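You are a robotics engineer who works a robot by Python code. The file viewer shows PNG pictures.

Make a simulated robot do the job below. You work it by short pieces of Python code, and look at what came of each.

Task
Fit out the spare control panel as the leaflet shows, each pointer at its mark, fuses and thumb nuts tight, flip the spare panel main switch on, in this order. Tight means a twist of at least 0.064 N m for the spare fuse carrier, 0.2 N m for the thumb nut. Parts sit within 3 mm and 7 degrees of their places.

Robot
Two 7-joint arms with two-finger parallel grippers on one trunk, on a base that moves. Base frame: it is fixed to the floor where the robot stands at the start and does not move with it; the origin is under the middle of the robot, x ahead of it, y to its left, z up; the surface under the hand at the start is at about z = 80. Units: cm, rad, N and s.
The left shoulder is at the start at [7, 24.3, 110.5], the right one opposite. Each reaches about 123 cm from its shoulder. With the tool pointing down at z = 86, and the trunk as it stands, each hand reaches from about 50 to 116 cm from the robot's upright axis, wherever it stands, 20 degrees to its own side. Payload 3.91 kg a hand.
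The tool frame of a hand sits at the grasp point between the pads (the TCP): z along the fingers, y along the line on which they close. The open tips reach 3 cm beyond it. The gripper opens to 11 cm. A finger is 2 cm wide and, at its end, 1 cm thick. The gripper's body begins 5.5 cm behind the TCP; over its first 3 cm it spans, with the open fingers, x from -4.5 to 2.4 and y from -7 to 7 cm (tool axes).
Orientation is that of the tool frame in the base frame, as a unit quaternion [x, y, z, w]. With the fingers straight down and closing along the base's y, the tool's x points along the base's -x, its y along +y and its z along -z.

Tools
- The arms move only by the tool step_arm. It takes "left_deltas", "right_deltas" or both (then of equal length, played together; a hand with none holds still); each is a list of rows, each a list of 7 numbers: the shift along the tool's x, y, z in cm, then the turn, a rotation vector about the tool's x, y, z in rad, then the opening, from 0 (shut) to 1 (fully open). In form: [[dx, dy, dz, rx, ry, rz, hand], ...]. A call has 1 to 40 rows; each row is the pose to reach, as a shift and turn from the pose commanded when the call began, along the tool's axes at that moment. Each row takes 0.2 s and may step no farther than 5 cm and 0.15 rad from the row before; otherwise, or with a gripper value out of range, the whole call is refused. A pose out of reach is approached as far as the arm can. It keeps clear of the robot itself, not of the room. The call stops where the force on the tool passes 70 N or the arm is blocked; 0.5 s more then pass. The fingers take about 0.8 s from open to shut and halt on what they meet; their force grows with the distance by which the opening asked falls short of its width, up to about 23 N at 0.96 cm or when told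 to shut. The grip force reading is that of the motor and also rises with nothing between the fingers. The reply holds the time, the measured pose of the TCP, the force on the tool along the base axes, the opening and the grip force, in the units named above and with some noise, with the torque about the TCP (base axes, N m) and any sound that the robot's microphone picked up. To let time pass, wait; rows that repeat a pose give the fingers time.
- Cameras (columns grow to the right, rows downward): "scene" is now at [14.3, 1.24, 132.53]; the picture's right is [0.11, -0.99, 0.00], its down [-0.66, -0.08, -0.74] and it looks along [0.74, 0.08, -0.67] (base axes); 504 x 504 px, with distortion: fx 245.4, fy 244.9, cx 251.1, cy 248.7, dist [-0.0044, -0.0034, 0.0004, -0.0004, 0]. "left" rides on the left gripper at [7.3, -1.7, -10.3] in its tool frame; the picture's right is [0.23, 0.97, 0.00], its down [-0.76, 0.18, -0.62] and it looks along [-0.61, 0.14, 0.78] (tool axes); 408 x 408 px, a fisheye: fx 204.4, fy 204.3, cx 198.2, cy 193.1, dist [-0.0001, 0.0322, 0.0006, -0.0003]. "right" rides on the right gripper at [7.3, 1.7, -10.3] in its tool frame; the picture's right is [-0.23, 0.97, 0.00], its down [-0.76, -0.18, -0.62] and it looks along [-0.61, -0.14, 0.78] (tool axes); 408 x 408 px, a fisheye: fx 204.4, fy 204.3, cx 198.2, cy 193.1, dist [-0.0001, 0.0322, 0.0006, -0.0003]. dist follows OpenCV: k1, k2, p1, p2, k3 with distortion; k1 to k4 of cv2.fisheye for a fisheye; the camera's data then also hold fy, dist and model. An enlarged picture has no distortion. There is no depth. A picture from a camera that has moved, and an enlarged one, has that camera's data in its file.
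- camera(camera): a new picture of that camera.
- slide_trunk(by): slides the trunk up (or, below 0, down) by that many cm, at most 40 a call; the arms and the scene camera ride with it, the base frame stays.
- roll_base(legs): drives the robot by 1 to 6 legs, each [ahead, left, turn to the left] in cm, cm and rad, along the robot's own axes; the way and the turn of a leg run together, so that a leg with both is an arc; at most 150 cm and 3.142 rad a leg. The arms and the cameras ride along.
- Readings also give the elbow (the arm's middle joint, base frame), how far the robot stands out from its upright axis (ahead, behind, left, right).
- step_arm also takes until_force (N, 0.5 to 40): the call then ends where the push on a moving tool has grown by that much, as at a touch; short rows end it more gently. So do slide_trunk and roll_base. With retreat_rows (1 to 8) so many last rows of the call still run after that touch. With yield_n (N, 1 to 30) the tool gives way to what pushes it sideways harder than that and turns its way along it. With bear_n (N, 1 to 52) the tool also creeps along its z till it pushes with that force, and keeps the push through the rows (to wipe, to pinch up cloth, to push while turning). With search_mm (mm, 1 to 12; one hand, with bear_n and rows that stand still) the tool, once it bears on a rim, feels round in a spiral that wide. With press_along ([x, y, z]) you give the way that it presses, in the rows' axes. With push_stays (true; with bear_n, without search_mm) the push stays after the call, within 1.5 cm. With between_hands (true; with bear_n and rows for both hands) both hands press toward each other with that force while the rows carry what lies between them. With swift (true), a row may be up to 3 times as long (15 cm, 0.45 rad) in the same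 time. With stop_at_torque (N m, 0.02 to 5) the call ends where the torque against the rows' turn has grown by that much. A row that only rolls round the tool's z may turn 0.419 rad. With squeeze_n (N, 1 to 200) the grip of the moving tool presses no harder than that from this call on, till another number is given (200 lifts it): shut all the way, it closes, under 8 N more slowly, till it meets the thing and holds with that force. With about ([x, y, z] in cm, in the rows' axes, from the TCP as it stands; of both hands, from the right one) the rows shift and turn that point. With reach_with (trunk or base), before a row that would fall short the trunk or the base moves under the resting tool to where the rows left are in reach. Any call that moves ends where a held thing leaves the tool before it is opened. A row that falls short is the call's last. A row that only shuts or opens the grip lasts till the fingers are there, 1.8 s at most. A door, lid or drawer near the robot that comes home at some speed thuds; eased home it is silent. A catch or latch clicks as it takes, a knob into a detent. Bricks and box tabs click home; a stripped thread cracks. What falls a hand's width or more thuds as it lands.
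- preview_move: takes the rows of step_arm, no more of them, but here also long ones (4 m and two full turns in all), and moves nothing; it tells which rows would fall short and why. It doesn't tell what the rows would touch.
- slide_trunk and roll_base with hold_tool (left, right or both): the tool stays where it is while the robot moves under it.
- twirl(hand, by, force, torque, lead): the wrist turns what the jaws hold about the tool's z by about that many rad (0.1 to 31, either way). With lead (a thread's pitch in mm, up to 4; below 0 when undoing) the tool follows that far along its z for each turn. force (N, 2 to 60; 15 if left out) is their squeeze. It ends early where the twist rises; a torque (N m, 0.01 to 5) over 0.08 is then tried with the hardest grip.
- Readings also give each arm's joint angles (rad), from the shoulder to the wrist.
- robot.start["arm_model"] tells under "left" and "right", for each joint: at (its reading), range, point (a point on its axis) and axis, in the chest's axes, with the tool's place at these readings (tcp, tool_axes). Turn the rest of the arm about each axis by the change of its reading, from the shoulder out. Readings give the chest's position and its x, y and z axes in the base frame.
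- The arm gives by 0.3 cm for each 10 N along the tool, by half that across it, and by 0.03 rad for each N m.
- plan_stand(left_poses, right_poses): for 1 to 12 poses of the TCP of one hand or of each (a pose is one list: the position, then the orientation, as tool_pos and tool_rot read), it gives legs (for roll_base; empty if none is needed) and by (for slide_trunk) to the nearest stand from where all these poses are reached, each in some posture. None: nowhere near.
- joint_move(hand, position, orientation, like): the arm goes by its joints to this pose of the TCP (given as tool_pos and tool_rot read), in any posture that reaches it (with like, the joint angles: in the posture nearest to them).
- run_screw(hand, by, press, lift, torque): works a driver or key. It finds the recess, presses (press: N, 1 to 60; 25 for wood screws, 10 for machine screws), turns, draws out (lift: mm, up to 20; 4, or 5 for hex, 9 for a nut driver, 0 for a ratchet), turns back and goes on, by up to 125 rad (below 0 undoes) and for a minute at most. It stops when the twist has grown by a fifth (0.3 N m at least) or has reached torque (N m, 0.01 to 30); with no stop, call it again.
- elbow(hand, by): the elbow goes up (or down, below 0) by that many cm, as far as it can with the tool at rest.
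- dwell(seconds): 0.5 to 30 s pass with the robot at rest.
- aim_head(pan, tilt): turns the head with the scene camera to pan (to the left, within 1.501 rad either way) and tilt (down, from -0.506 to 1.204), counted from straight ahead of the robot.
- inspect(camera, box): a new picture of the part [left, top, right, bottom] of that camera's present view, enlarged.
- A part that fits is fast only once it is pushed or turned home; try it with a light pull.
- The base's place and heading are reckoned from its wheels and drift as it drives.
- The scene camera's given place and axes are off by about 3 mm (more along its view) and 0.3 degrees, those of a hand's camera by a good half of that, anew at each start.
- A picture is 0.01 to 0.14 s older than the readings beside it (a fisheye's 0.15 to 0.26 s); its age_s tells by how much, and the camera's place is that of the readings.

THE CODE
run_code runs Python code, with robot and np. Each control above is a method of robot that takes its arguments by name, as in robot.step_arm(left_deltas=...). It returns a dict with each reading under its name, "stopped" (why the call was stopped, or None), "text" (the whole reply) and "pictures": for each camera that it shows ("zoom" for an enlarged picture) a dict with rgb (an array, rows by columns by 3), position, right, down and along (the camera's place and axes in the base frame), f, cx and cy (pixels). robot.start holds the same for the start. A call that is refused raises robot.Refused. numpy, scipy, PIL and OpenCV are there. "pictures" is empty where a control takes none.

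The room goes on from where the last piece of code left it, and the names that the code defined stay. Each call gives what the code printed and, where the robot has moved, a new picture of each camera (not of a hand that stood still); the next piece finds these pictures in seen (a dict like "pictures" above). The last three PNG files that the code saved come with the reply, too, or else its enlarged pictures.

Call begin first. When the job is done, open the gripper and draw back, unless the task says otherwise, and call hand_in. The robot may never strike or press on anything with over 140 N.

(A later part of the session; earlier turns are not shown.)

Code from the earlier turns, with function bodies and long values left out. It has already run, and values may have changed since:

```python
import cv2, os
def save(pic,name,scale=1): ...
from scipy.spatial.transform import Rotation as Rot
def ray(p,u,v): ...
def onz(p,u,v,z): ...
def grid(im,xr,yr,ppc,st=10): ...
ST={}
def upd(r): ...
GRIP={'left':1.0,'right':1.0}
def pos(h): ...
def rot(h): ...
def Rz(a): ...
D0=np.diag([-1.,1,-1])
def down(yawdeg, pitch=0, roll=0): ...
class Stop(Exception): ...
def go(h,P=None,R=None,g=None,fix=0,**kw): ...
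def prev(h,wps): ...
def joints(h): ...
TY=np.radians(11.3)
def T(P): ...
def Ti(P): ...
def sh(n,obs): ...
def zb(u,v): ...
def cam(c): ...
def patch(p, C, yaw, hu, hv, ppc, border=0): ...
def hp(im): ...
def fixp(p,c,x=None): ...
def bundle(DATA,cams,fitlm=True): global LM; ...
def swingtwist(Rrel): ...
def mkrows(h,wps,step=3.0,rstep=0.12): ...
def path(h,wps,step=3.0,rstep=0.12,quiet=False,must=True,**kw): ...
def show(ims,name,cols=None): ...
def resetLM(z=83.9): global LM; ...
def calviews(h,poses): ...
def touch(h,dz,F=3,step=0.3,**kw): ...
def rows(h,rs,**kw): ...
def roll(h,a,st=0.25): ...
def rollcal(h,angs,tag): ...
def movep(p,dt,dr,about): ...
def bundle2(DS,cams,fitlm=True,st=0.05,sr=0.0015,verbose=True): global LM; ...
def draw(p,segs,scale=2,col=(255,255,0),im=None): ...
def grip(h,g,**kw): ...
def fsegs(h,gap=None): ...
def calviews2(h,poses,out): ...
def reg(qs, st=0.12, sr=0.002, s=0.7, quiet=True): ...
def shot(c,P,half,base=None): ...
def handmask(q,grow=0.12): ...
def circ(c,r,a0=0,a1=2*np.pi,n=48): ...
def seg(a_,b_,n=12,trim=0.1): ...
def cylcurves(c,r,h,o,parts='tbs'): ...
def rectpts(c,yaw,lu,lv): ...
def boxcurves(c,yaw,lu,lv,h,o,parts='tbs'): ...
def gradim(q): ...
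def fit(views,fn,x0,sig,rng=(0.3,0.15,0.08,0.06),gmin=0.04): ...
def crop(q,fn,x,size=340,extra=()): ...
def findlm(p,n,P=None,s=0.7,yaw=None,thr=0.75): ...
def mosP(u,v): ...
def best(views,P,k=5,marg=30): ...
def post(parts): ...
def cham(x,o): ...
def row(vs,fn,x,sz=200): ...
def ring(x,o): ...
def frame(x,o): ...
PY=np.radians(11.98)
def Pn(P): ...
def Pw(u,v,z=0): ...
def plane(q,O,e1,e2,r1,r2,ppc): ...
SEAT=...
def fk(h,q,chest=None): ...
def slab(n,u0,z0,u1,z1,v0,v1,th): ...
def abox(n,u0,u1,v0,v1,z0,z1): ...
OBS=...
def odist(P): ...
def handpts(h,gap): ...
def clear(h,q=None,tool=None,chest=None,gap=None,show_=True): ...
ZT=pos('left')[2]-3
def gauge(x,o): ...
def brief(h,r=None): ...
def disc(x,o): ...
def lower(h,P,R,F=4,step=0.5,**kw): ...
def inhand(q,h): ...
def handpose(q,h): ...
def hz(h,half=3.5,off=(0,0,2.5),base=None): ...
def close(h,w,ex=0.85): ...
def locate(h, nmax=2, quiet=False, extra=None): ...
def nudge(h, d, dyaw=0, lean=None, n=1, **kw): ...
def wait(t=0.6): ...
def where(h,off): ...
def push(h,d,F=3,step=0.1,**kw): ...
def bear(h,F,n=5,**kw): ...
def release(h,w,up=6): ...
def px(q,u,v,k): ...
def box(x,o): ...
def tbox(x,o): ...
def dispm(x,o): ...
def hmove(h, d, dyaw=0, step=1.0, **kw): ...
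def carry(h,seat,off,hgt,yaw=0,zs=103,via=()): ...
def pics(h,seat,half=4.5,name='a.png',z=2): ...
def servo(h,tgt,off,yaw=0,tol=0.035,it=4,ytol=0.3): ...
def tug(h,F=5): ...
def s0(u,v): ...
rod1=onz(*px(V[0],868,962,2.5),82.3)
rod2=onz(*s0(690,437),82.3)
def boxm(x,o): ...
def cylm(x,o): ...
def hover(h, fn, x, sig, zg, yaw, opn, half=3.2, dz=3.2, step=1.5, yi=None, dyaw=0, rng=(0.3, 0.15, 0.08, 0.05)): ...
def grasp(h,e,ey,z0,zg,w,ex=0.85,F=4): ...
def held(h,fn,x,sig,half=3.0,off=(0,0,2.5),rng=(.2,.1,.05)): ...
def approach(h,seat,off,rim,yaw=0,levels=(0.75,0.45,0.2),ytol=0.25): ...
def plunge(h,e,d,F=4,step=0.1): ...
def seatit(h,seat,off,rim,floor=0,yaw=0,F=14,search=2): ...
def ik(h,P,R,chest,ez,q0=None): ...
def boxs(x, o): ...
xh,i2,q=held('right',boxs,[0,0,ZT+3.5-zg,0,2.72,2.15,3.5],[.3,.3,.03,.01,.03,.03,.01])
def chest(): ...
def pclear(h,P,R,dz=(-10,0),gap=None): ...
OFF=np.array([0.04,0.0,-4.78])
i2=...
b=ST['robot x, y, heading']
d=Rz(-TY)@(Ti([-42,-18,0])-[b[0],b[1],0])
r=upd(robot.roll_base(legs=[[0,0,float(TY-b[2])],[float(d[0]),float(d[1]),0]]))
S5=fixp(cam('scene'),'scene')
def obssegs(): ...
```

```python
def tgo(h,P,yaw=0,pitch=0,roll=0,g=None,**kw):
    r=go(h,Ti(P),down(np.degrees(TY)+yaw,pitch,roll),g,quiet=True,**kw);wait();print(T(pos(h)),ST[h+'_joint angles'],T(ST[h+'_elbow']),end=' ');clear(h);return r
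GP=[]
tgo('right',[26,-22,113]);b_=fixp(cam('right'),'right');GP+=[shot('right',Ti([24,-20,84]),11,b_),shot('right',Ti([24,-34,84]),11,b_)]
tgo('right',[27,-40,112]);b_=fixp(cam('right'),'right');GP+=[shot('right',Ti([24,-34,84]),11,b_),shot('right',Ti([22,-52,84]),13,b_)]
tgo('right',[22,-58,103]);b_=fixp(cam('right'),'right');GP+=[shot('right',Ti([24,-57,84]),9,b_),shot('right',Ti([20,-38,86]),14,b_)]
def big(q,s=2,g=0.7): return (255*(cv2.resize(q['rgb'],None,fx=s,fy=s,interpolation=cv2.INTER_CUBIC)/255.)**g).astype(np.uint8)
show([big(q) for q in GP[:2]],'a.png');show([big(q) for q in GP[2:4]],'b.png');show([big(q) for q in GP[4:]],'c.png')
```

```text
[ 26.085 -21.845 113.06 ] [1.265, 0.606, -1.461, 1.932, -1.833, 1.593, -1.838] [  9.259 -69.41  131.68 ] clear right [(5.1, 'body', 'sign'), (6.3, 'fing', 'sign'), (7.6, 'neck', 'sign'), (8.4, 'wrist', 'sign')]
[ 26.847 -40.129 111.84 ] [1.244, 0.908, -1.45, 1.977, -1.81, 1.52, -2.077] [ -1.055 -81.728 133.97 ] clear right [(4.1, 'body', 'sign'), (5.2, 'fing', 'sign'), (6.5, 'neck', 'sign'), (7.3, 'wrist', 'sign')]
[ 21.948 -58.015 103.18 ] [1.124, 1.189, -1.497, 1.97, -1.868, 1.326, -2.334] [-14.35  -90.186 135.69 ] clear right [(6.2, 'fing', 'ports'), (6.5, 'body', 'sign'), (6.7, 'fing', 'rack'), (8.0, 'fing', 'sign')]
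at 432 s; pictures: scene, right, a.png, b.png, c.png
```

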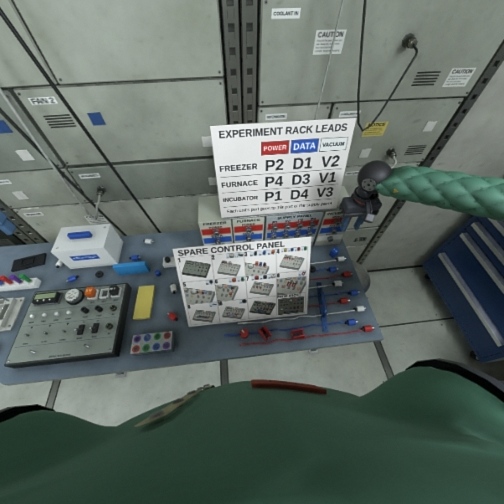

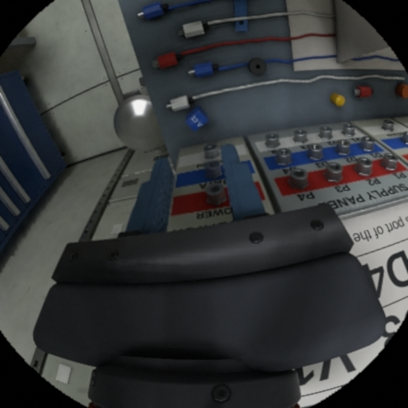

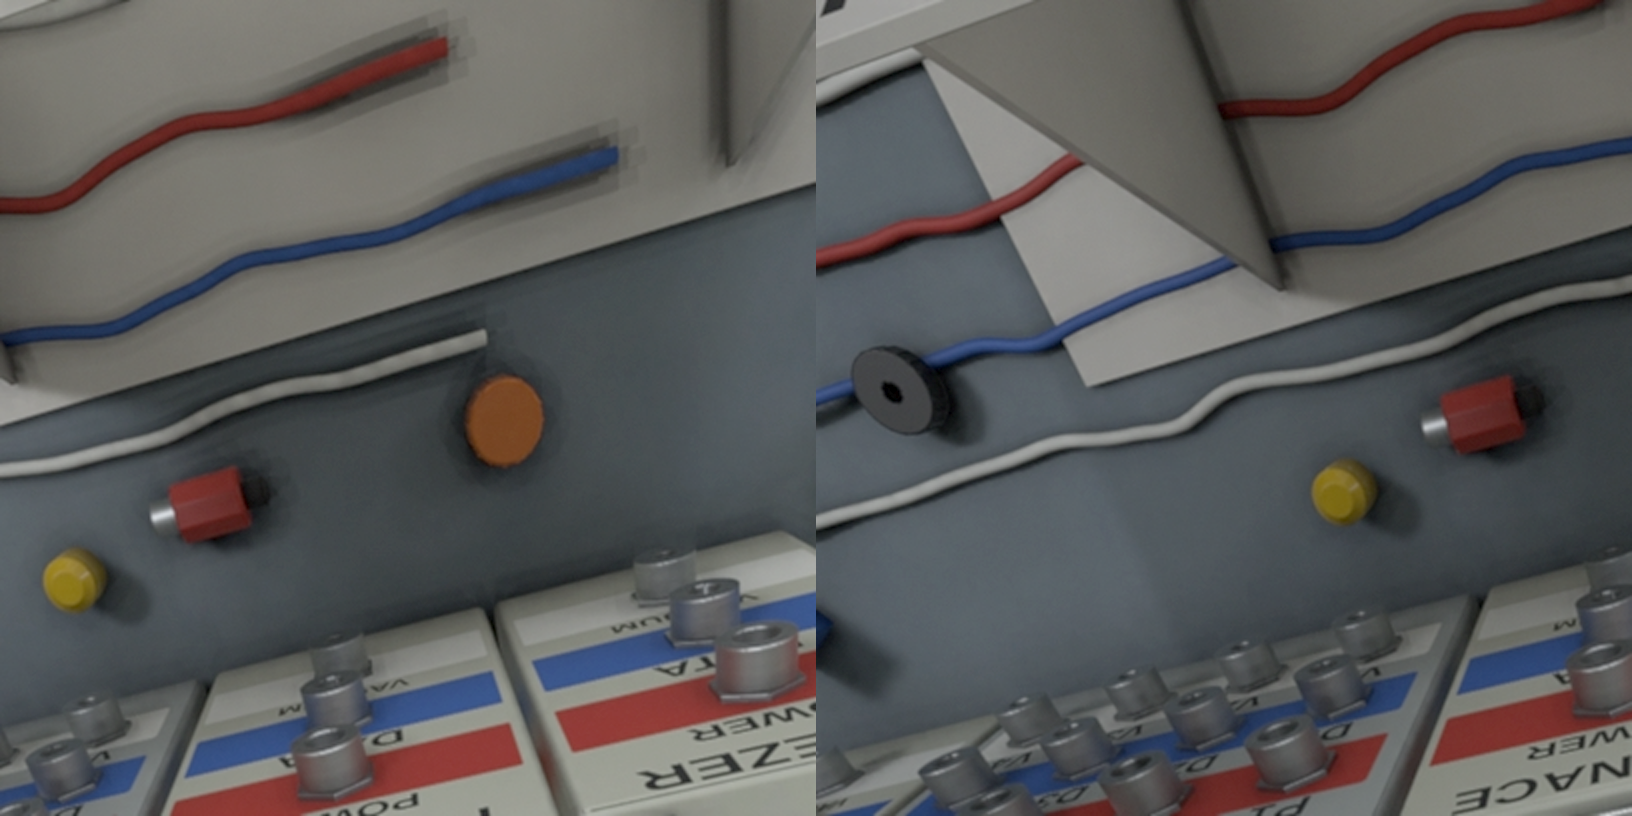

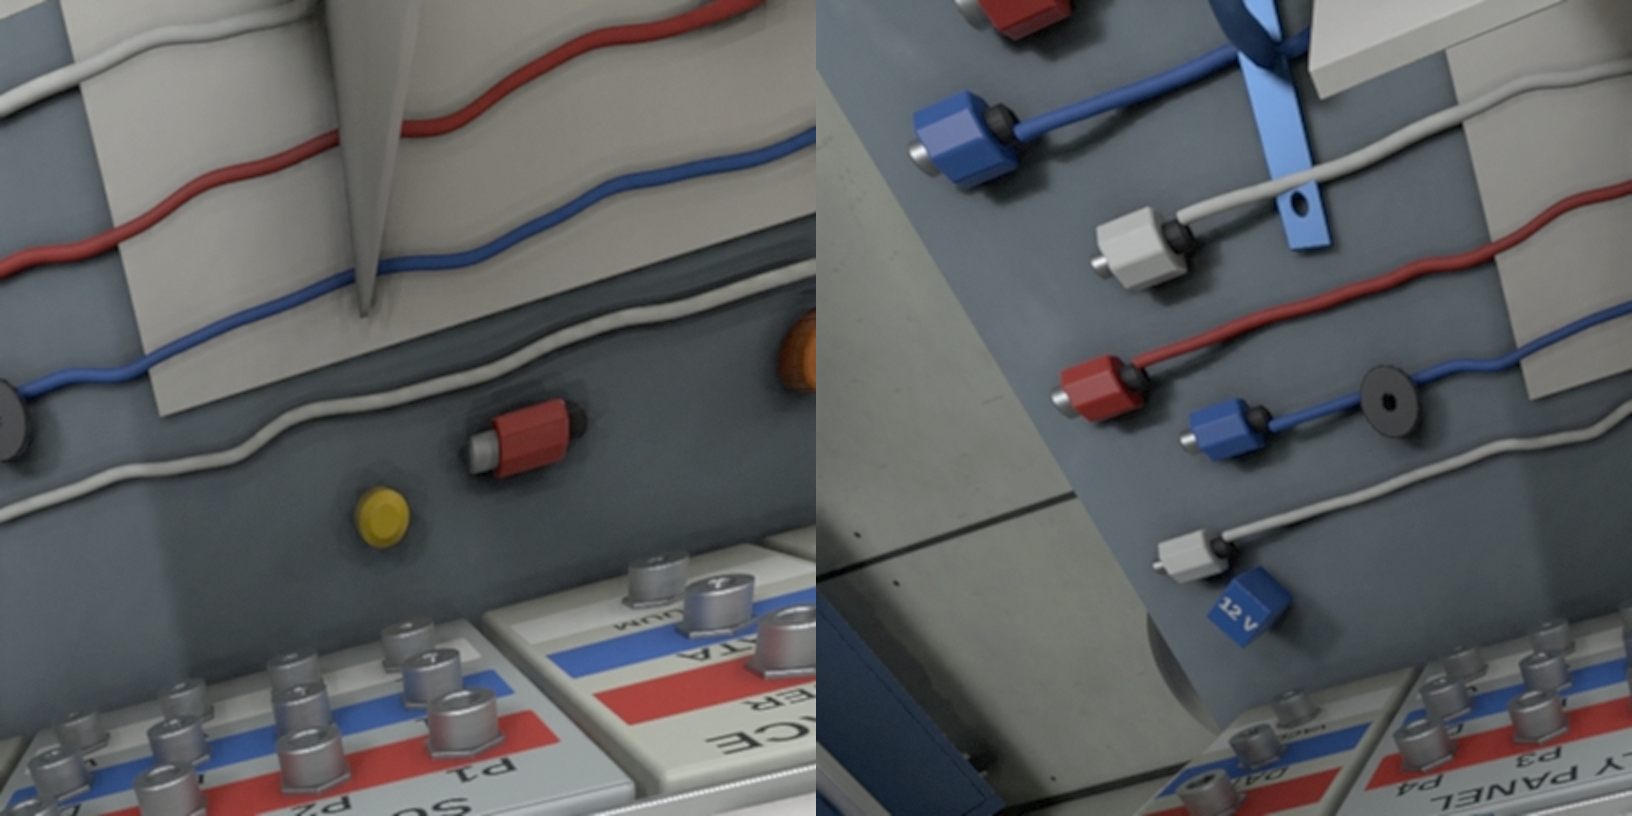

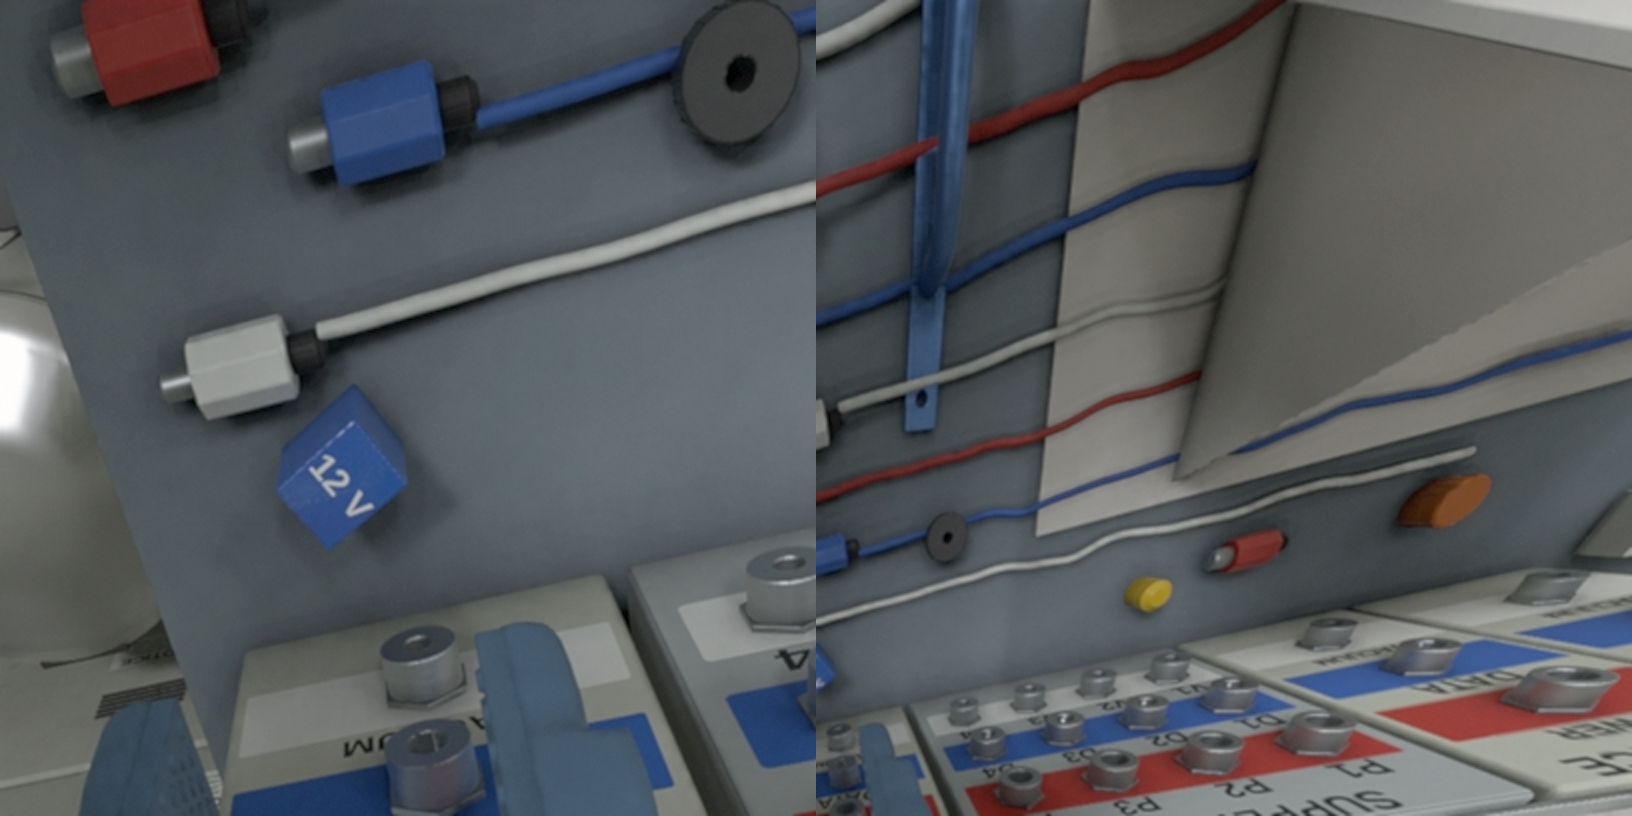

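```python
def g(i,u,v): return px(GP[i],u-816*(i%2),v,2)
def tz(n,o,z): P=onz(*o,z);print('%-16s'%n,T(P));return P
sh('P1 face',[g(1,1286,733),g(2,463,699),g(5,1321,721)])
sh('D1 face',[g(1,1328,668),g(2,431,658),g(5,1234,686)])
sh('V1 face',[g(1,1361,618),g(2,406,627),g(5,1169,660)])
sh('furnP face',[g(0,325,740),g(2,800,616),g(5,1574,679)])
sh('P2 face',[g(1,1135,767),g(2,309,738),g(5,1213,741)])
sh('incV face',[g(3,1295,698),g(4,419,642)])
sh('incD face',[g(3,1252,735),g(4,426,742)])
sh('rib foot',[g(1,1283,289),g(2,365,317),g(5,1175,480)])
sh('stand corner',[g(1,1088,386),g(2,160,415),g(3,1530,399),g(5,1036,537)])
PYEL=sh('yellow top',[g(0,68,589),g(1,1339,497),g(2,384,517),g(5,1157,594)])
PCAP=sh('cap top',[g(0,505,421),g(5,1461,500)])
PNUT2=sh('nut top',[g(1,891,391),g(3,1389,401),g(4,740,73),g(5,948,538)])
PR12=sh('relay top',[g(3,1238,611),g(4,341,484)])
tz('rack foot a',g(0,490,609),ZT);tz('rack foot b',g(4,603,576),ZT);tz('rack foot c',g(4,246,655),ZT);tz('rack foot L',g(0,778,532),ZT);tz('rib2 foot',g(0,730,166),ZT)
sh('supply top L',[g(2,633,790),g(5,1531,795)])
def onv(o,v):
    p,d=ray(*o);p=T(p);d=Rz(-TY)@d;return p+d*(v-p[1])/d[1]
print('rib edge',onv(g(1,925,50),-36.3),onv(g(5,1631,238),-36.3),onv(g(1,1100,165),-36.3))
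print('leaflet top R',onv(g(3,1321,97),-42.3),onv(g(3,1309,69),-42.3))
K=np.array([onz(*g(4,u,v),83.5) for u,v in((352,421),(407,483),(332,549),(277,488))]);c=K.mean(0);print(T(c),[np.linalg.norm(K[i]-K[i-1]) for i in range(4)]);e=K[0]-K[1];yw=np.arctan2(-e[0],e[1]);print('relay yaw',np.degrees(yw-TY))
XR12,s=fit([GP[4]],boxs,[c[0],c[1],83.5,yw,2.74,2.15,3.5],[.3,.3,.02,.05,.02,.02,.02]);print(XR12,T(XR12[:3]),np.degrees(XR12[3]-TY),s)
tz('white plug',g(4,243,366),81);tz('red plug',g(2,531,436),81);tz('blue plug',g(4,383,122),81)
```

```text
P1 face          [ 99.233 -35.383  95.425] table [ 28.161 -33.113  95.425] [0.064, 0.099, 0.043]
D1 face          [ 99.222 -35.417  90.316] table [ 28.143 -33.144  90.316] [0.014, 0.102, 0.089]
V1 face          [ 99.262 -35.488  84.972] table [ 28.168 -33.222  84.972] [0.031, 0.111, 0.082]
furnP face       [ 97.188 -25.941  95.719] table [ 28.005 -23.454  95.719] [0.033, 0.079, 0.102]
P2 face          [100.193 -40.174  95.49 ] table [ 28.163 -37.999  95.49 ] [0.05, 0.094, 0.057]
incV face        [104.564 -59.159  84.223] table [ 28.73  -57.473  84.223] [0.02, 0.02]
incD face        [104.361 -59.237  89.964] table [ 28.515 -57.509  89.964] [0.014, 0.014]
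rib foot         [ 89.345 -37.207  80.303] table [ 18.107 -32.964  80.303] [0.046, 0.08, 0.043]
stand corner     [ 92.066 -45.234  80.224] table [ 19.202 -41.368  80.224] [0.044, 0.048, 0.041, 0.063]
yellow top       [ 95.684 -36.273  82.078] table [ 24.506 -33.29   82.078] [0.154, 0.031, 0.09, 0.106]
cap top          [ 90.845 -19.619  81.838] table [ 23.024 -16.011  81.838] [0.018, 0.018]
nut top          [ 91.91  -51.797  81.479] table [ 17.763 -47.773  81.479] [0.067, 0.098, 0.04, 0.039]
relay top        [100.343 -61.211  83.24 ] table [ 24.188 -58.658  83.24 ] [0.079, 0.079]
rack foot a      [ 29.54  -17.337  80.02 ]
rack foot b      [ 29.821 -51.706  80.02 ]
rack foot c      [ 29.957 -63.21   80.02 ]
rack foot L      [29.285 -5.804 80.02 ]
rib2 foot        [17.965 -7.692 80.02 ]
supply top L     [100.098 -31.886 100.811] table [ 29.694 -29.853 100.811] [0.001, 0.001]
rib edge [ 11.94  -36.3    90.377] [ 13.84  -36.3    97.941] [ 13.955 -36.3    83.12 ]
leaflet top R [ 13.972 -42.3   101.725] [ 13.684 -42.3   102.008]
[ 24.245 -58.663  83.5  ] [np.float64(2.6022252022346506), np.float64(2.127103597275948), np.float64(2.6719774396765104), np.float64(2.185578554652452)]
relay yaw 120.11092506620972
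[100.424 -61.233  83.501   2.249   2.763   2.132   3.748] [ 24.264 -58.695  83.501] 117.56964509494891 n=71/72 med=0.012
white plug       [ 21.358 -60.735  81.   ]
red plug         [ 23.232 -27.012  81.   ]
blue plug        [ 16.904 -55.977  81.   ]
at 432 s; pictures: none, as the robot has not moved
```

```python
TYold=TY;TY=PY
print('rib edge',onv(g(1,925,50),-33.2),onv(g(5,1631,238),-33.2),onv(g(1,1100,165),-33.2),onv(g(5,1175,480),-33.2))
print('leaflet top R',onv(g(3,1321,97),-41.6),onv(g(3,1309,69),-41.6))
for n,P in(('yel',PYEL),('cap',PCAP),('nut',PNUT2),('rel',XR12[:3]),('P1',[99.233,-35.383,95.425]),('furn',[97.188,-25.941,95.719]),('inc',[104.361,-59.237,89.964]),('rib',[89.345,-37.207,80.3]),('stand',[92.066,-45.234,80.2]),('supply top',[100.098,-31.886,100.811])): print(n,T(P))
print([T(onz(*o,ZT)) for o in(g(0,490,609),g(4,603,576),g(4,246,655),g(0,778,532),g(0,730,166))])
tgo('left',[0,5,146],yaw=-150)
upd(robot.aim_head(pan=0.5,tilt=0.1));wait()
q=shot('scene',pos('left')+[0,0,10],17);R=rot('left');d=R.T@(q['position']-pos('left'));print(d)
im=plane(q,pos('left')+R[:,0]*-4.5,-R[:,2],R[:,1],(-5,25),(-12,12),32);im=(255*(im/255.)**0.55).astype(np.uint8);i1=grid(im,(-5,25),(-12,12),32,2)
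tgo('left',[0,5,146],yaw=-60)
q=shot('scene',pos('left')+[0,0,10],17);R=rot('left');d=R.T@(q['position']-pos('left'));print(d)
im=plane(q,pos('left')+R[:,1]*-1.7,-R[:,2],R[:,0],(-5,25),(-12,12),32);im=(255*(im/255.)**0.55).astype(np.uint8);i2=grid(im,(-5,25),(-12,12),32,2)
show([i1,i2],'a.png')
```

```text
rib edge [ 12.88 -33.2   96.99] [ 13.334 -33.2    95.372] [ 14.498 -33.2    91.232] [ 17.682 -33.2    80.286]
leaflet top R [ 14.634 -41.6   106.066] [ 14.403 -41.6   106.276]
yel [ 24.109 -33.579  82.078]
cap [ 22.833 -16.283  81.838]
nut [ 17.195 -47.981  81.479]
rel [ 23.565 -58.979  83.501]
P1 [ 27.766 -33.445  95.425]
furn [ 27.725 -23.784  95.719]
inc [ 27.831 -57.844  89.964]
rib [ 17.714 -33.177  80.3  ]
stand [ 18.71  -41.594  80.2  ]
supply top [ 29.338 -30.203 100.811]
[array([ 29.332, -17.686,  80.02 ]), array([ 29.206, -52.057,  80.02 ]), array([ 29.205, -63.561,  80.02 ]), array([29.214, -6.152, 80.02 ]), array([17.872, -7.905, 80.02 ])]
[  0.228   4.93  146.18 ] [1.646, 1.056, -1.08, 2.501, 2.046, -1.862, -1.08] [ -5.562  52.702 149.07 ] clear left [(38.7, 'fing', 'leaflet'), (39.5, 'cam', 'wall'), (41.7, 'fing', 'sign'), (41.9, 'body', 'sign')]
[-33.942   1.032 -27.027]
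[ -0.148   4.989 145.81 ] [1.805, 1.096, -1.264, 2.508, 2.054, -1.77, 0.449] [ -7.984  53.523 152.57 ] clear left [(38.5, 'fing', 'leaflet'), (39.8, 'body', 'wall'), (41.7, 'body', 'sign'), (42.7, 'fing', 'sign')]
[ -1.176 -33.958 -27.231]
at 445 s; pictures: scene, left, a.png
```

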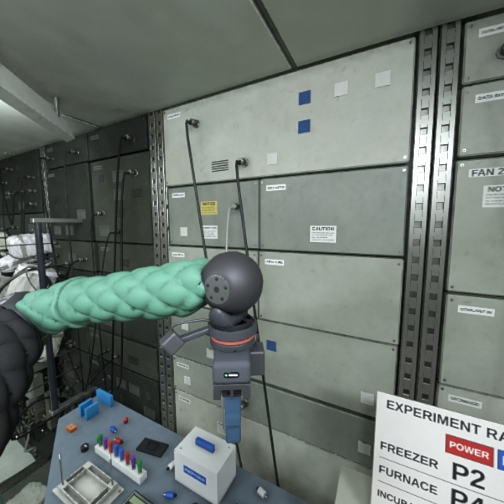

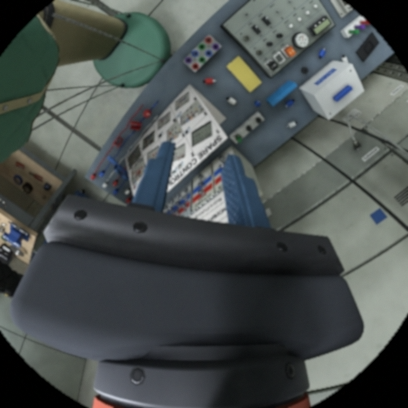

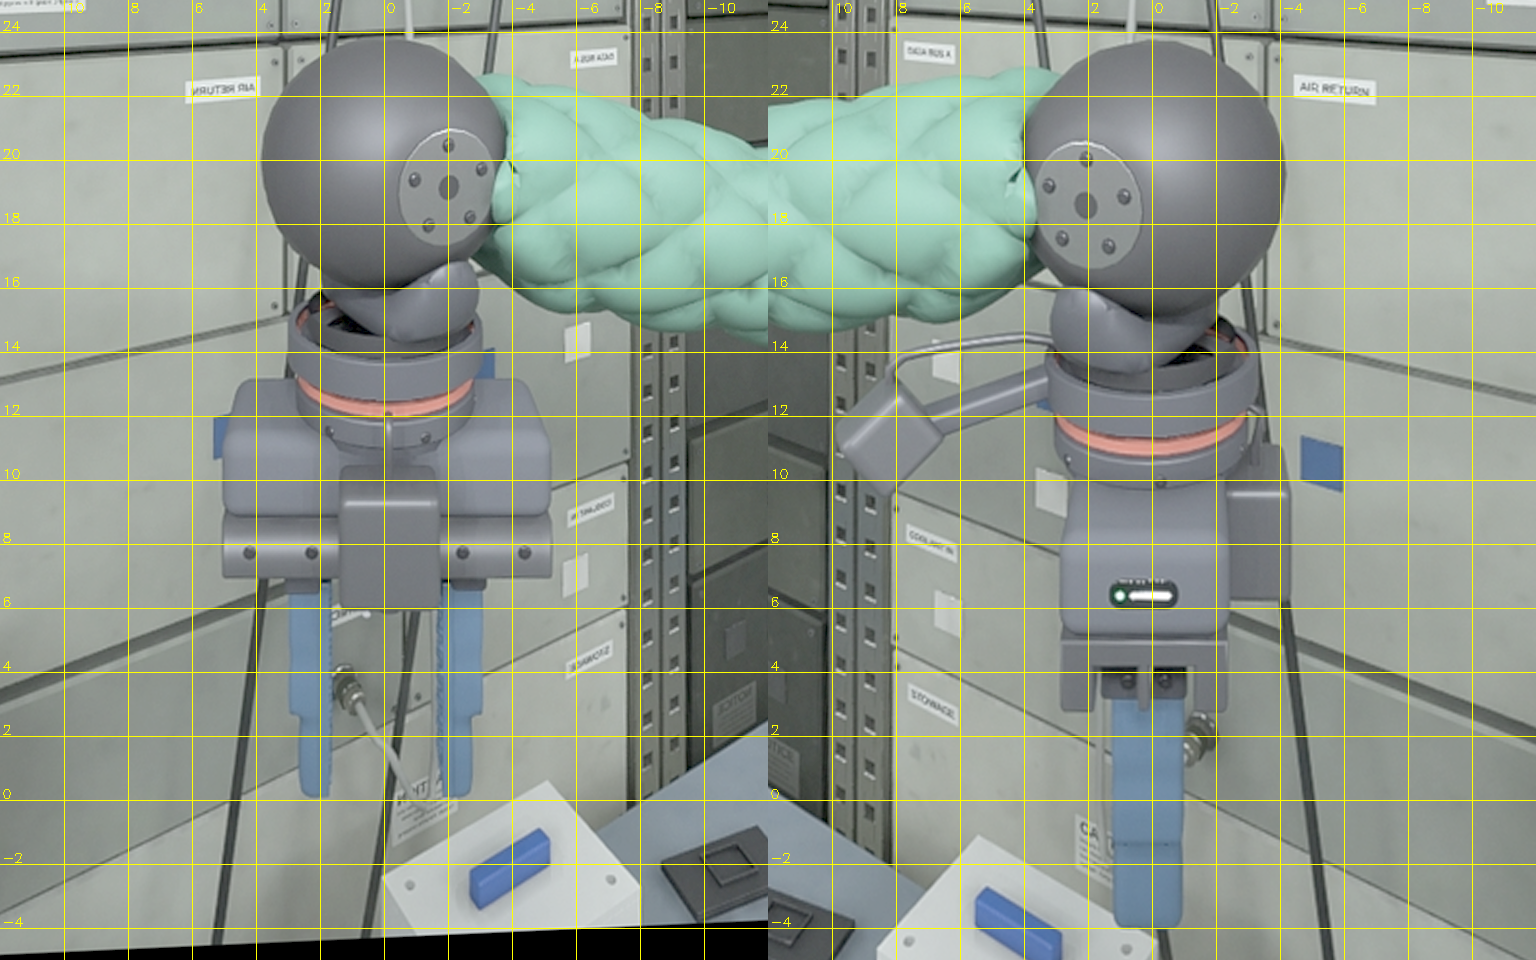

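```python
OBS=[slab('leaflet',-0.1,80,14.5,106.2,-41.7,0.6,0.5),slab('sign',30.7,100,38.8,130.5,-55,-13.5,0.8),abox('rack',29.15,46,-63.7,-5.9,80,100.9),abox('coldbox',27,38,29,49,80,96),abox('wall',48,60,-120,140,0,250)]
for v in(-11.9,-23.8,-33.45,-38.3,-43.2,-48.1,-57.8):
    for z in(84.7,90.1,95.5): OBS.append(abox('port%.0f'%-v,27.7,29.3,v-1.1,v+1.1,z-1.1,z+1.1))
for n,P in(('rod1',rod1),('rod2',rod2)):
    c=T(P);OBS.append(abox(n,c[0]-.6,c[0]+.6,c[1]-.6,c[1]+.6,80,94.5))
RIBS=(-33.1,-7.9)
def ribsdf(P):
    out=np.full(len(P),1e3)
    n=np.array([20.9,6.2])/np.hypot(20.9,6.2);de=(P[:,0]-17.9)*n[0]+(P[:,2]-80.3)*n[1];dl=-(P[:,0]*0.873-(P[:,2]-80)*0.488);d2=np.maximum(de,dl)
    for v in RIBS:
        dv=np.abs(P[:,1]-v)-0.25;out=np.minimum(out,np.hypot(np.maximum(d2,0),np.maximum(dv,0))+np.minimum(np.maximum(d2,dv),0))
    return out
OC=np.array([o[1] for o in OBS]);OH=np.array([o[2] for o in OBS]);OR=np.array([Rot.from_rotvec([0,o[3],0]).as_matrix() for o in OBS]);ON=[o[0] for o in OBS]+['rib']
def osdf(P):
    Q=np.einsum('knj,kji->kni',P[None]-OC[:,None],OR);d=np.abs(Q)-OH[:,None]
    return np.vstack([np.linalg.norm(np.maximum(d,0),axis=2)+np.minimum(d.max(2),0),ribsdf(P)[None]])
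def edges(c,hs,R=np.eye(3),st=0.5):
    out=[]
    for a_ in range(3):
        b_,c_=(a_+1)%3,(a_+2)%3
        for s1 in(-1,1):
            for s2 in(-1,1):
                t=np.linspace(-hs[a_],hs[a_],max(2,int(2*hs[a_]/st)+1));P=np.zeros((len(t),3));P[:,a_]=t;P[:,b_]=s1*hs[b_];P[:,c_]=s2*hs[c_];out.append(P)
    return np.concatenate(out)@R.T+c
OP=[];OPN=[]
for n,c,hs,a_ in OBS:
    if n.startswith(('port','rod')): P=edges(c,hs,st=2.2);OP.append(P);OPN+=[n]*len(P)
OP=np.concatenate(OP)
_hc={}
def hboxes(h,gap):
    # upright hand frame: x away from the camera, y left, z up
    if (h,round(gap,1)) not in _hc:
        cy=-1.85 if h=='left' else 1.85
        B=[('rail',[0,0,8.2],[2.45,5.55,2.75],np.eye(3)),('motor',[3.4,0,7.7],[1.1,1.7,1.9],np.eye(3)),('cam',[-8.1,cy,11.5],[1.25,1.3,1.25],Rot.from_rotvec([0,-0.66,0]).as_matrix()),('arm',[-5,cy*.6,13],[2.5,.9,1.4],np.eye(3))]
        for s in(-1,1): B+=[('fing',[0,s*(gap/2+.72),1.3],[1.05,.72,4.3],np.eye(3))]
        _hc[(h,round(gap,1))]=[(n,np.array(c,float),np.array(hs,float),R,edges(np.array(c,float),np.array(hs,float),R,0.6)) for n,c,hs,R in B]
    return _hc[(h,round(gap,1))]
def dists(h,tp,U,gap,elb=None):
    # all in the table frame
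    out=[];L=(OP-tp)@U
    for n,c,hs,R,E in hboxes(h,gap):
        D=osdf(E@U.T+tp).min(1);i=D.argmin();out.append((D[i],n,ON[i]))
        d=np.abs((L-c)@R)-hs;d=np.linalg.norm(np.maximum(d,0),axis=1)+np.minimum(d.max(1),0);i=d.argmin();out.append((d[i],n,OPN[i]))
    W=tp+19*U[:,2];P=[W];r_=[4.5];nm=['wrist']
    for z in(11.5,13,14.5): P.append(tp+z*U[:,2]);r_.append(3.5);nm.append('neck')
    if elb is not None:
        e=(np.array(elb)-W);e/=np.linalg.norm(e)
        for s in np.arange(2,50,1.5): P.append(W+e*s);r_.append(np.interp(s,[0,8,25,50],[4.3,4.5,5.3,7]));nm.append('fore')
    D=osdf(np.array(P))-np.array(r_)[None]
    for k_ in set(nm):
        jj=[j for j,x in enumerate(nm) if x==k_];d=D[:,jj].min(1);i=d.argmin();out.append((d[i],k_,ON[i]))
    return sorted(out)
def fmt(o,k=4):
    seen_=set();out=[]
    for d,a_,b_ in o:
        if (a_,b_) not in seen_: seen_.add((a_,b_));out.append('%s-%s %.1f'%(a_,b_,d))
    return ', '.join(out[:k])
def clear(h,q=None,tool=None,chest=None,gap=None,show_=True):
    gap=ST[h+'_finger_gap'] if gap is None else gap;elb=None
    if q is None and tool is None: tool=(pos(h),rot(h));elb=T(ST[h+'_elbow'])
    elif q is not None:
        pts,tp,tR=fk(h,q,chest);tool=tool or (tp,tR);elb=T(pts[3])
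    o=dists(h,T(tool[0]),Rz(-TY)@tool[1]@D0,gap,elb)
    if show_: print('clear',h[0],fmt(o))
    return o[0][0]
def UU(yaw,pitch=0,roll=0): return down(yaw,pitch,roll)@D0
def tcp_for(part,yaw,pitch,dx=0,dz=2.1,roll=0): return np.array(part,float)-UU(yaw,pitch,roll)@[dx,0,-dz]
for p in(15,20,25):
    tp=tcp_for([23.57,-58.98,82.65],27,p);print('relay',p,tp,fmt(dists('right',tp,UU(27,p),4.2,[-14,-92,132])))
for yw in(0,20,40):
    tp=np.array([17.2,-48,83.25]);print('nut',yw,fmt(dists('right',tp,UU(yw),4.4,[-8,-82,132])))
for n,P,w in(('yel',[24.1,-33.58,81.3],3),('cap',[22.83,-16.28,81.2],4)):
    res_=[]
    for yw in range(-60,61,5):
        for p in range(0,25,2):
            tp=tcp_for(P,yw,p,0.3);o=dists('right',tp,UU(yw,p),w,[20,P[1]-38,134]);res_.append((o[0][0],yw,p,fmt(o)))
    res_.sort(reverse=True);print(n);[print('  ',r[1:]) for r in res_[:5]+[x for x in res_ if x[1]>10][:2]]
tgo('left',[5,25,130],yaw=0)
```

```text
relay 15 [ 23.086 -59.227  84.678] motor-port58 1.4, rail-rack 2.7, fing-port58 2.8, rail-port58 3.4
relay 20 [ 22.93  -59.306  84.623] motor-port58 2.2, fing-port58 2.8, rail-rack 3.3, rail-port58 4.0
relay 25 [ 22.779 -59.383  84.553] fing-port58 2.7, motor-port58 3.0, rail-rack 4.0, rail-port58 4.7
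nut 0 wrist-leaflet 3.0, cam-leaflet 3.1, fore-leaflet 3.7, arm-leaflet 4.3
nut 20 wrist-leaflet 3.0, fore-leaflet 3.7, rail-leaflet 4.7, neck-leaflet 5.4
nut 40 wrist-leaflet 3.0, fore-leaflet 3.7, rail-leaflet 4.8, rail-port48 5.3
yel
   (-45, 14, 'motor-port33 0.9, rail-rack 0.9, fore-leaflet 1.0, rail-port33 1.4')
   (-50, 16, 'rail-rack 0.8, fore-leaflet 0.9, motor-port33 1.1, fing-port33 1.3')
   (-40, 14, 'fore-leaflet 0.8, motor-port33 0.8, rail-rack 1.3, rail-port33 1.7')
   (-55, 18, 'rail-rack 0.7, fore-leaflet 0.9, fing-port33 1.2, motor-port33 1.3')
   (-60, 22, 'rail-rack 0.7, fore-leaflet 0.7, fing-port33 1.1, rail-port33 1.6')
   (25, 12, 'motor-port33 0.6, fore-leaflet 0.7, rail-port38 0.8, cam-rib 1.3')
   (20, 12, 'cam-rib 0.5, fore-leaflet 0.6, motor-port33 0.7, rail-port38 1.2')
cap
   (-5, 2, 'motor-port12 2.1, fore-leaflet 2.4, rail-port12 2.5, wrist-rack 3.0')
   (-10, 2, 'rail-port12 2.1, motor-rack 2.2, fore-leaflet 2.4, motor-port12 2.4')
   (-5, 0, 'motor-rack 2.0, motor-port12 2.0, rail-port12 2.2, wrist-rack 2.3')
   (30, 4, 'fore-leaflet 2.0, rail-rack 2.1, motor-port12 2.2, rail-port24 2.4')
   (30, 2, 'rail-rack 1.9, motor-port12 1.9, rail-port24 2.4, fore-leaflet 2.5')
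   (30, 4, 'fore-leaflet 2.0, rail-rack 2.1, motor-port12 2.2, rail-port24 2.4')
   (30, 2, 'rail-rack 1.9, motor-port12 1.9, rail-port24 2.4, fore-leaflet 2.5')
[  5.113  24.962 130.04 ] [1.52, 1.552, -1.424, 2.421, 1.634, -1.628, 0.887] [-30.102  61.007 145.87 ] clear l fing-leaflet 30.6, rail-rib 34.0, motor-rib 36.2, neck-rib 38.0
at 448 s; pictures: scene, left
```

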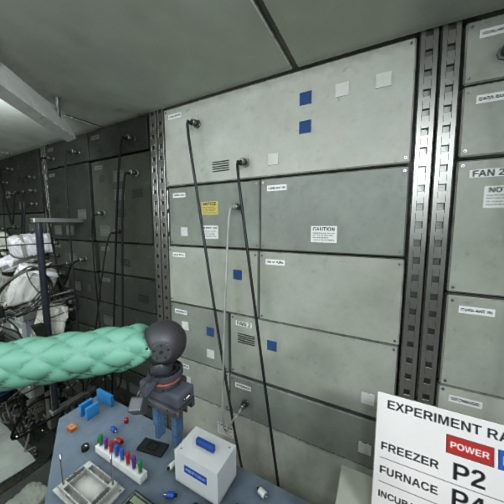

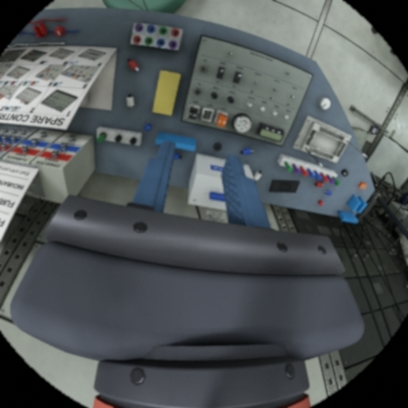

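```python
def TR(yaw,pitch=0,roll=0): return down(np.degrees(TY)+yaw,pitch,roll)
def check(h,wps,gap=None,elb=None):
    gap=GRIP[h]*11 if gap is None else gap;e0=T(ST[h+'_elbow']) if elb is None else np.array(elb);worst=None
    for p,R,g_ in mkrows(h,wps,1.0,0.08):
        o=dists(h,T(p),Rz(-TY)@R@D0,gap,e0)
        if worst is None or o[0][0]<worst[0][0][0]: worst=(o,T(p))
    print(' path worst at',worst[1],fmt(worst[0]));return worst[0][0][0]
def tmove(h,wps,g=None,minc=0.5,F=4,step=0.5,gap=None):
    W=[(Ti(w[0]),TR(*w[1]),g) for w in wps]
    if check(h,W,gap if gap is not None else (None if g is None else g*11))<minc: raise Stop('path too tight')
    r=path(h,W,step=step,rstep=0.05 if F else 0.12,quiet=True,**({'until_force':F} if F else {}));wait(0.5)
    print(T(pos(h)),'elbow',T(ST[h+'_elbow']),end=' ');clear(h);return r
def refit(h,fn,x,sig,half=3.2,rng=(.3,.15,.08,.05),dz=1):
    q=shot(h,np.array(x[:3])-[0,0,dz],half);x2,s=fit([q],fn,x,sig,rng=rng);tp,U=handpose(q,h);print('fit',x2,s,'table',T(x2[:3]));return x2,tp,U,crop(q,fn,x2,500)
upd(robot.aim_head(pan=-0.5,tilt=0.95))
yw=np.degrees(XR12[3]-TY)-90;G=tcp_for([*T(XR12[:3])[:2],82.6],yw,20);ax=UU(yw,20)[:,2]
tmove('right',[(G+ax*12,(yw,20)),(G+ax*4.5,(yw,20))],g=4.1/11,F=0,step=1.5)
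x2,tp,U,im=refit('right',boxs,[*XR12[:4],2.74,2.15,3.5],[.3,.3,0,.05,.02,.02,.02]);save(im,'a.png')
print('in hand',U.T@(np.array([x2[0],x2[1],82.6])-tp),np.degrees(x2[3]-np.arctan2(-U[0,1],U[1,1])))
```

```text
path worst at [ 21.552 -60.     88.802] motor-port58 3.7, fing-port58 4.0, rail-rack 4.8, rail-port58 5.6
[ 21.61  -59.982  88.63 ] elbow [-18.212 -90.307 131.43 ] clear r motor-port58 3.7, fing-port58 3.9, rail-rack 4.8, rail-port58 5.5
fit [100.471 -61.079  83.501   2.249   2.832   2.151   3.616] n=72/72 med=0.004 table [ 23.643 -58.838  83.501]
in hand [ 0.08   0.021 -6.521] 90.34016251433951
at 453 s; pictures: scene, right, a.png
```

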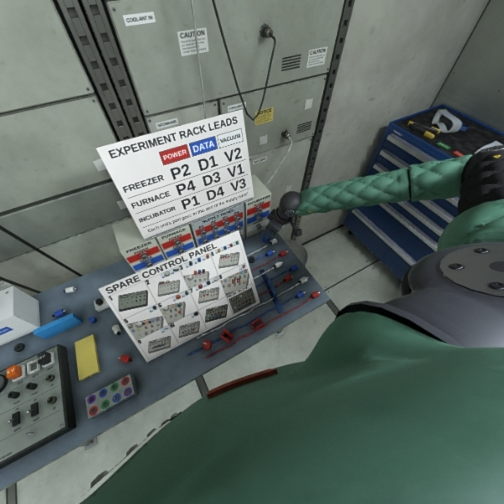

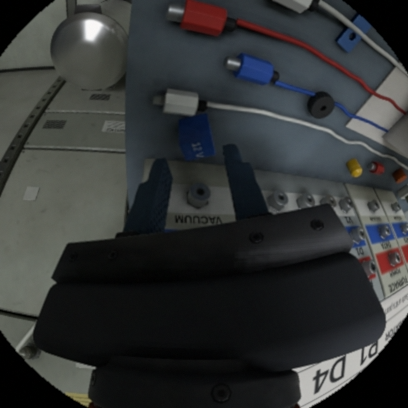

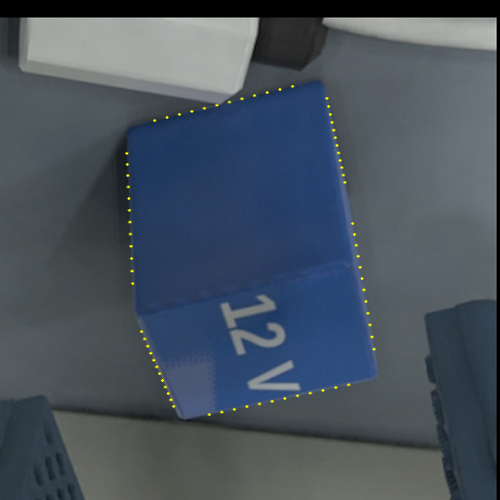

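```python
r=hmove('right',[0.05,0.02,-4.4],step=0.35,until_force=4);brief('right',r);clear('right')
if r['stopped']: raise Stop('touch')
wait(0.5);close('right',2.75);wait(0.5);ZG=pos('right')[2];RG=rot('right');print(T(pos('right')))
p=T(pos('right'));tmove('right',[(p+[-0.3,0,3],(yw,20)),(p+[-2.5,-1,9],(yw,20))],gap=2.8)
save(hz('right',4),'a.png',1.5)
```

```text
r p=[ 99.94 -61.65  84.53] yaw=38.6 tilt=20.1 F=[-0.4, 0.3, -0.4] T=[0.02, -0.06, -0.01] gap=4.12 gf=0.0
clear r motor-port58 2.2, fing-port58 2.8, rail-rack 3.3, rail-port58 4.0
r p=[ 99.94 -61.67  84.52] yaw=38.5 tilt=20.3 F=[0.3, 0.4, -0.5] T=[0.0, 0.04, 0.02] gap=2.73 gf=18.6
[ 23.003 -59.296  84.52 ]
 path worst at [ 22.703 -59.296  87.52 ] motor-port58 2.4, fing-port58 2.6, rail-rack 3.6, rail-port58 4.3
[ 20.533 -60.336  93.68 ] elbow [-20.231 -91.78  134.12 ] clear r fing-port58 5.0, motor-rack 5.8, rail-rack 5.8, motor-port58 6.2
at 463 s; pictures: scene, right, a.png
```

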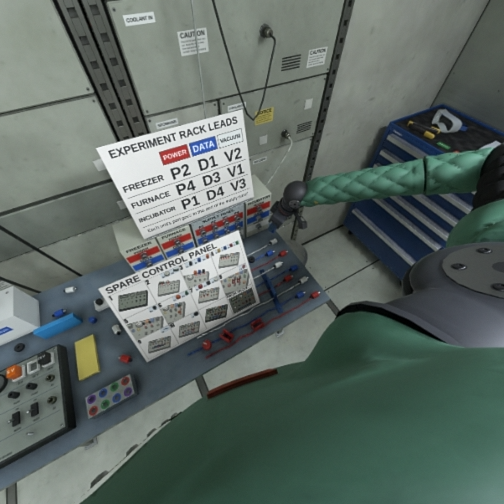

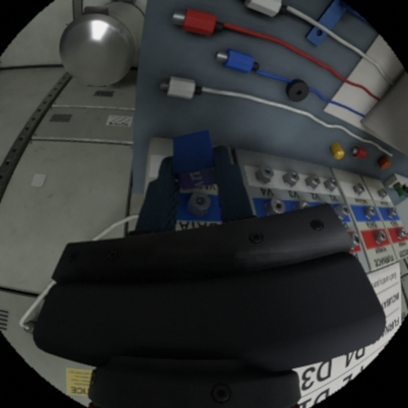

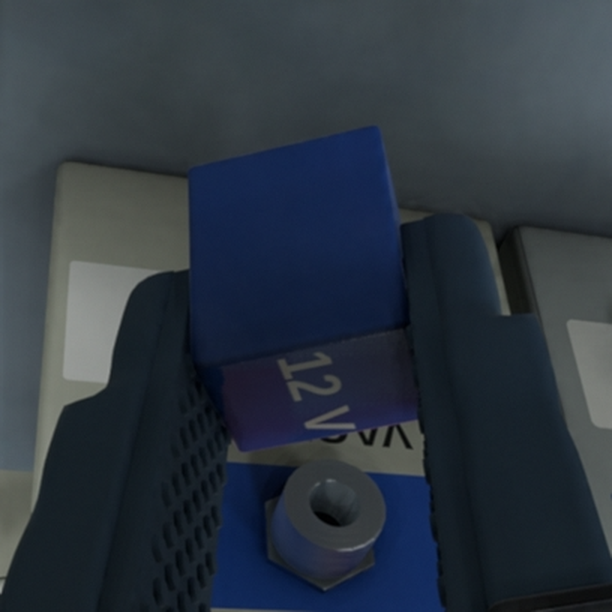

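```python
W=[([16,-60,104],(yw,20)),([14,-56,115],(0,20)),([10,-15,115],(-40,20)),([-2,-4,106],(-70,20)),([-5.5,-2,92],(-70,20))]
prev('right',[(Ti(w[0]),TR(*w[1])) for w in W]+[(Ti([-5.5,-2,84.5]),TR(-70,20))])
tmove('right',W[:3],F=0,step=2.5,minc=2,gap=2.8);joints('right')
prev('right',[(Ti(w[0]),TR(*w[1])) for w in W[3:]]+[(Ti([-5.5,-2,84.5]),TR(-70,20))])
upd(robot.aim_head(pan=0.2,tilt=1.1))
```

```text
every row is in reach
 path worst at [ 12.  -35.5 115. ] fing-rib 4.2, rail-rib 7.9, motor-rib 8.3, neck-rib 11.5
[  9.935 -14.846 115.   ] elbow [ 14.272 -59.733 138.23 ] clear r fing-leaflet 6.1, rail-rib 8.4, motor-rib 11.6, neck-rib 13.4
right [1.45, 0.405, -1.742, 2.246, -2.0, 1.761, -0.604] elbow [91.49, -63.9, 138.23] chest [27.39, -33.32, 145.53] base [26.75, -33.7, 0.199]
every row is in reach
at 471 s; pictures: scene, right
```

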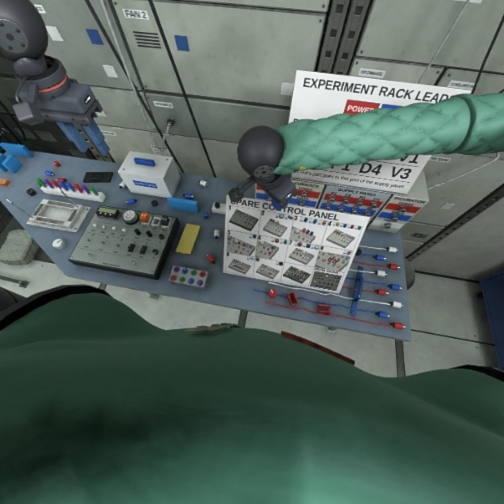

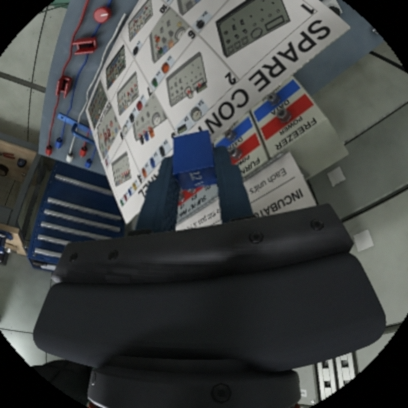

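```python
tmove('right',W[3:4],F=0,step=2,minc=2,gap=2.8);tmove('right',[([-5.5,-2,90],(-70,20.2))],F=0,step=2,minc=1.5,gap=2.8)
def setdown(h,zg,w,up=5):
    p=pos(h);r=lower(h,[p[0],p[1],zg+0.6],rot(h),F=4,step=0.5)
    if r['stopped']: raise Stop('early touch')
    t=rot(h).T@np.array([0,0,-1.0]);r=rows(h,[[*(t*0.06*i),0,0,0,GRIP[h]] for i in range(1,18)],until_force=2.5);brief(h,r);print('dz',pos(h)[2]-zg)
    wait(0.5);rows(h,[[0,0,0,0,0,0,w/11]]*2);wait(0.5);r=rows(h,[[0,0,-up*i/8,0,0,0,GRIP[h]] for i in range(1,9)]);brief(h,r);wait(0.5)
setdown('right',ZG,4.0);clear('right')
save(hz('right',5,(0,0,7)),'a.png',1.5)
```

```text
path worst at [  7.43  -12.564 113.097] fing-leaflet 5.5, rail-rib 8.9, motor-rib 11.7, fore-rib 13.5
[ -2.107  -4.051 105.95 ] elbow [ 16.728 -41.946 134.18 ] clear r fore-rib 7.1, fing-leaflet 10.0, rail-leaflet 12.3, motor-leaflet 15.4
 path worst at [-5.5 -2.  90. ] fing-leaflet 5.2, fore-rib 6.4, rail-leaflet 7.6, motor-leaflet 10.7
[-5.262 -2.155 89.86 ] elbow [ 13.992 -37.736 124.37 ] clear r fore-rib 3.4, fing-leaflet 5.0, rail-leaflet 7.3, motor-leaflet 10.5
r p=[ 60.37 -11.52  85.17] yaw=-58.1 tilt=20.6 F=[0.1, -0.2, -0.6] T=[0.0, 0.01, 0.01] gap=2.73 gf=18.3
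r p=[ 60.41 -11.66  84.62] yaw=-58.1 tilt=20.6 F=[0.4, 0.2, -0.6] T=[-0.03, 0.02, -0.04] gap=2.73 gf=19.0 | stopped in row 13 (right hand): the force on the tool changed by as much as was asked
dz 0.10000000000000853
r p=[ 59.45 -10.12  89.2 ] yaw=-58.0 tilt=20.5 F=[-0.4, 0.1, 0.5] T=[0.05, -0.01, -0.01] gap=4.01 gf=0.1
clear r fore-rib 3.0, fing-leaflet 4.7, rail-leaflet 7.5, motor-leaflet 10.7
at 487 s; pictures: scene, right, a.png
```

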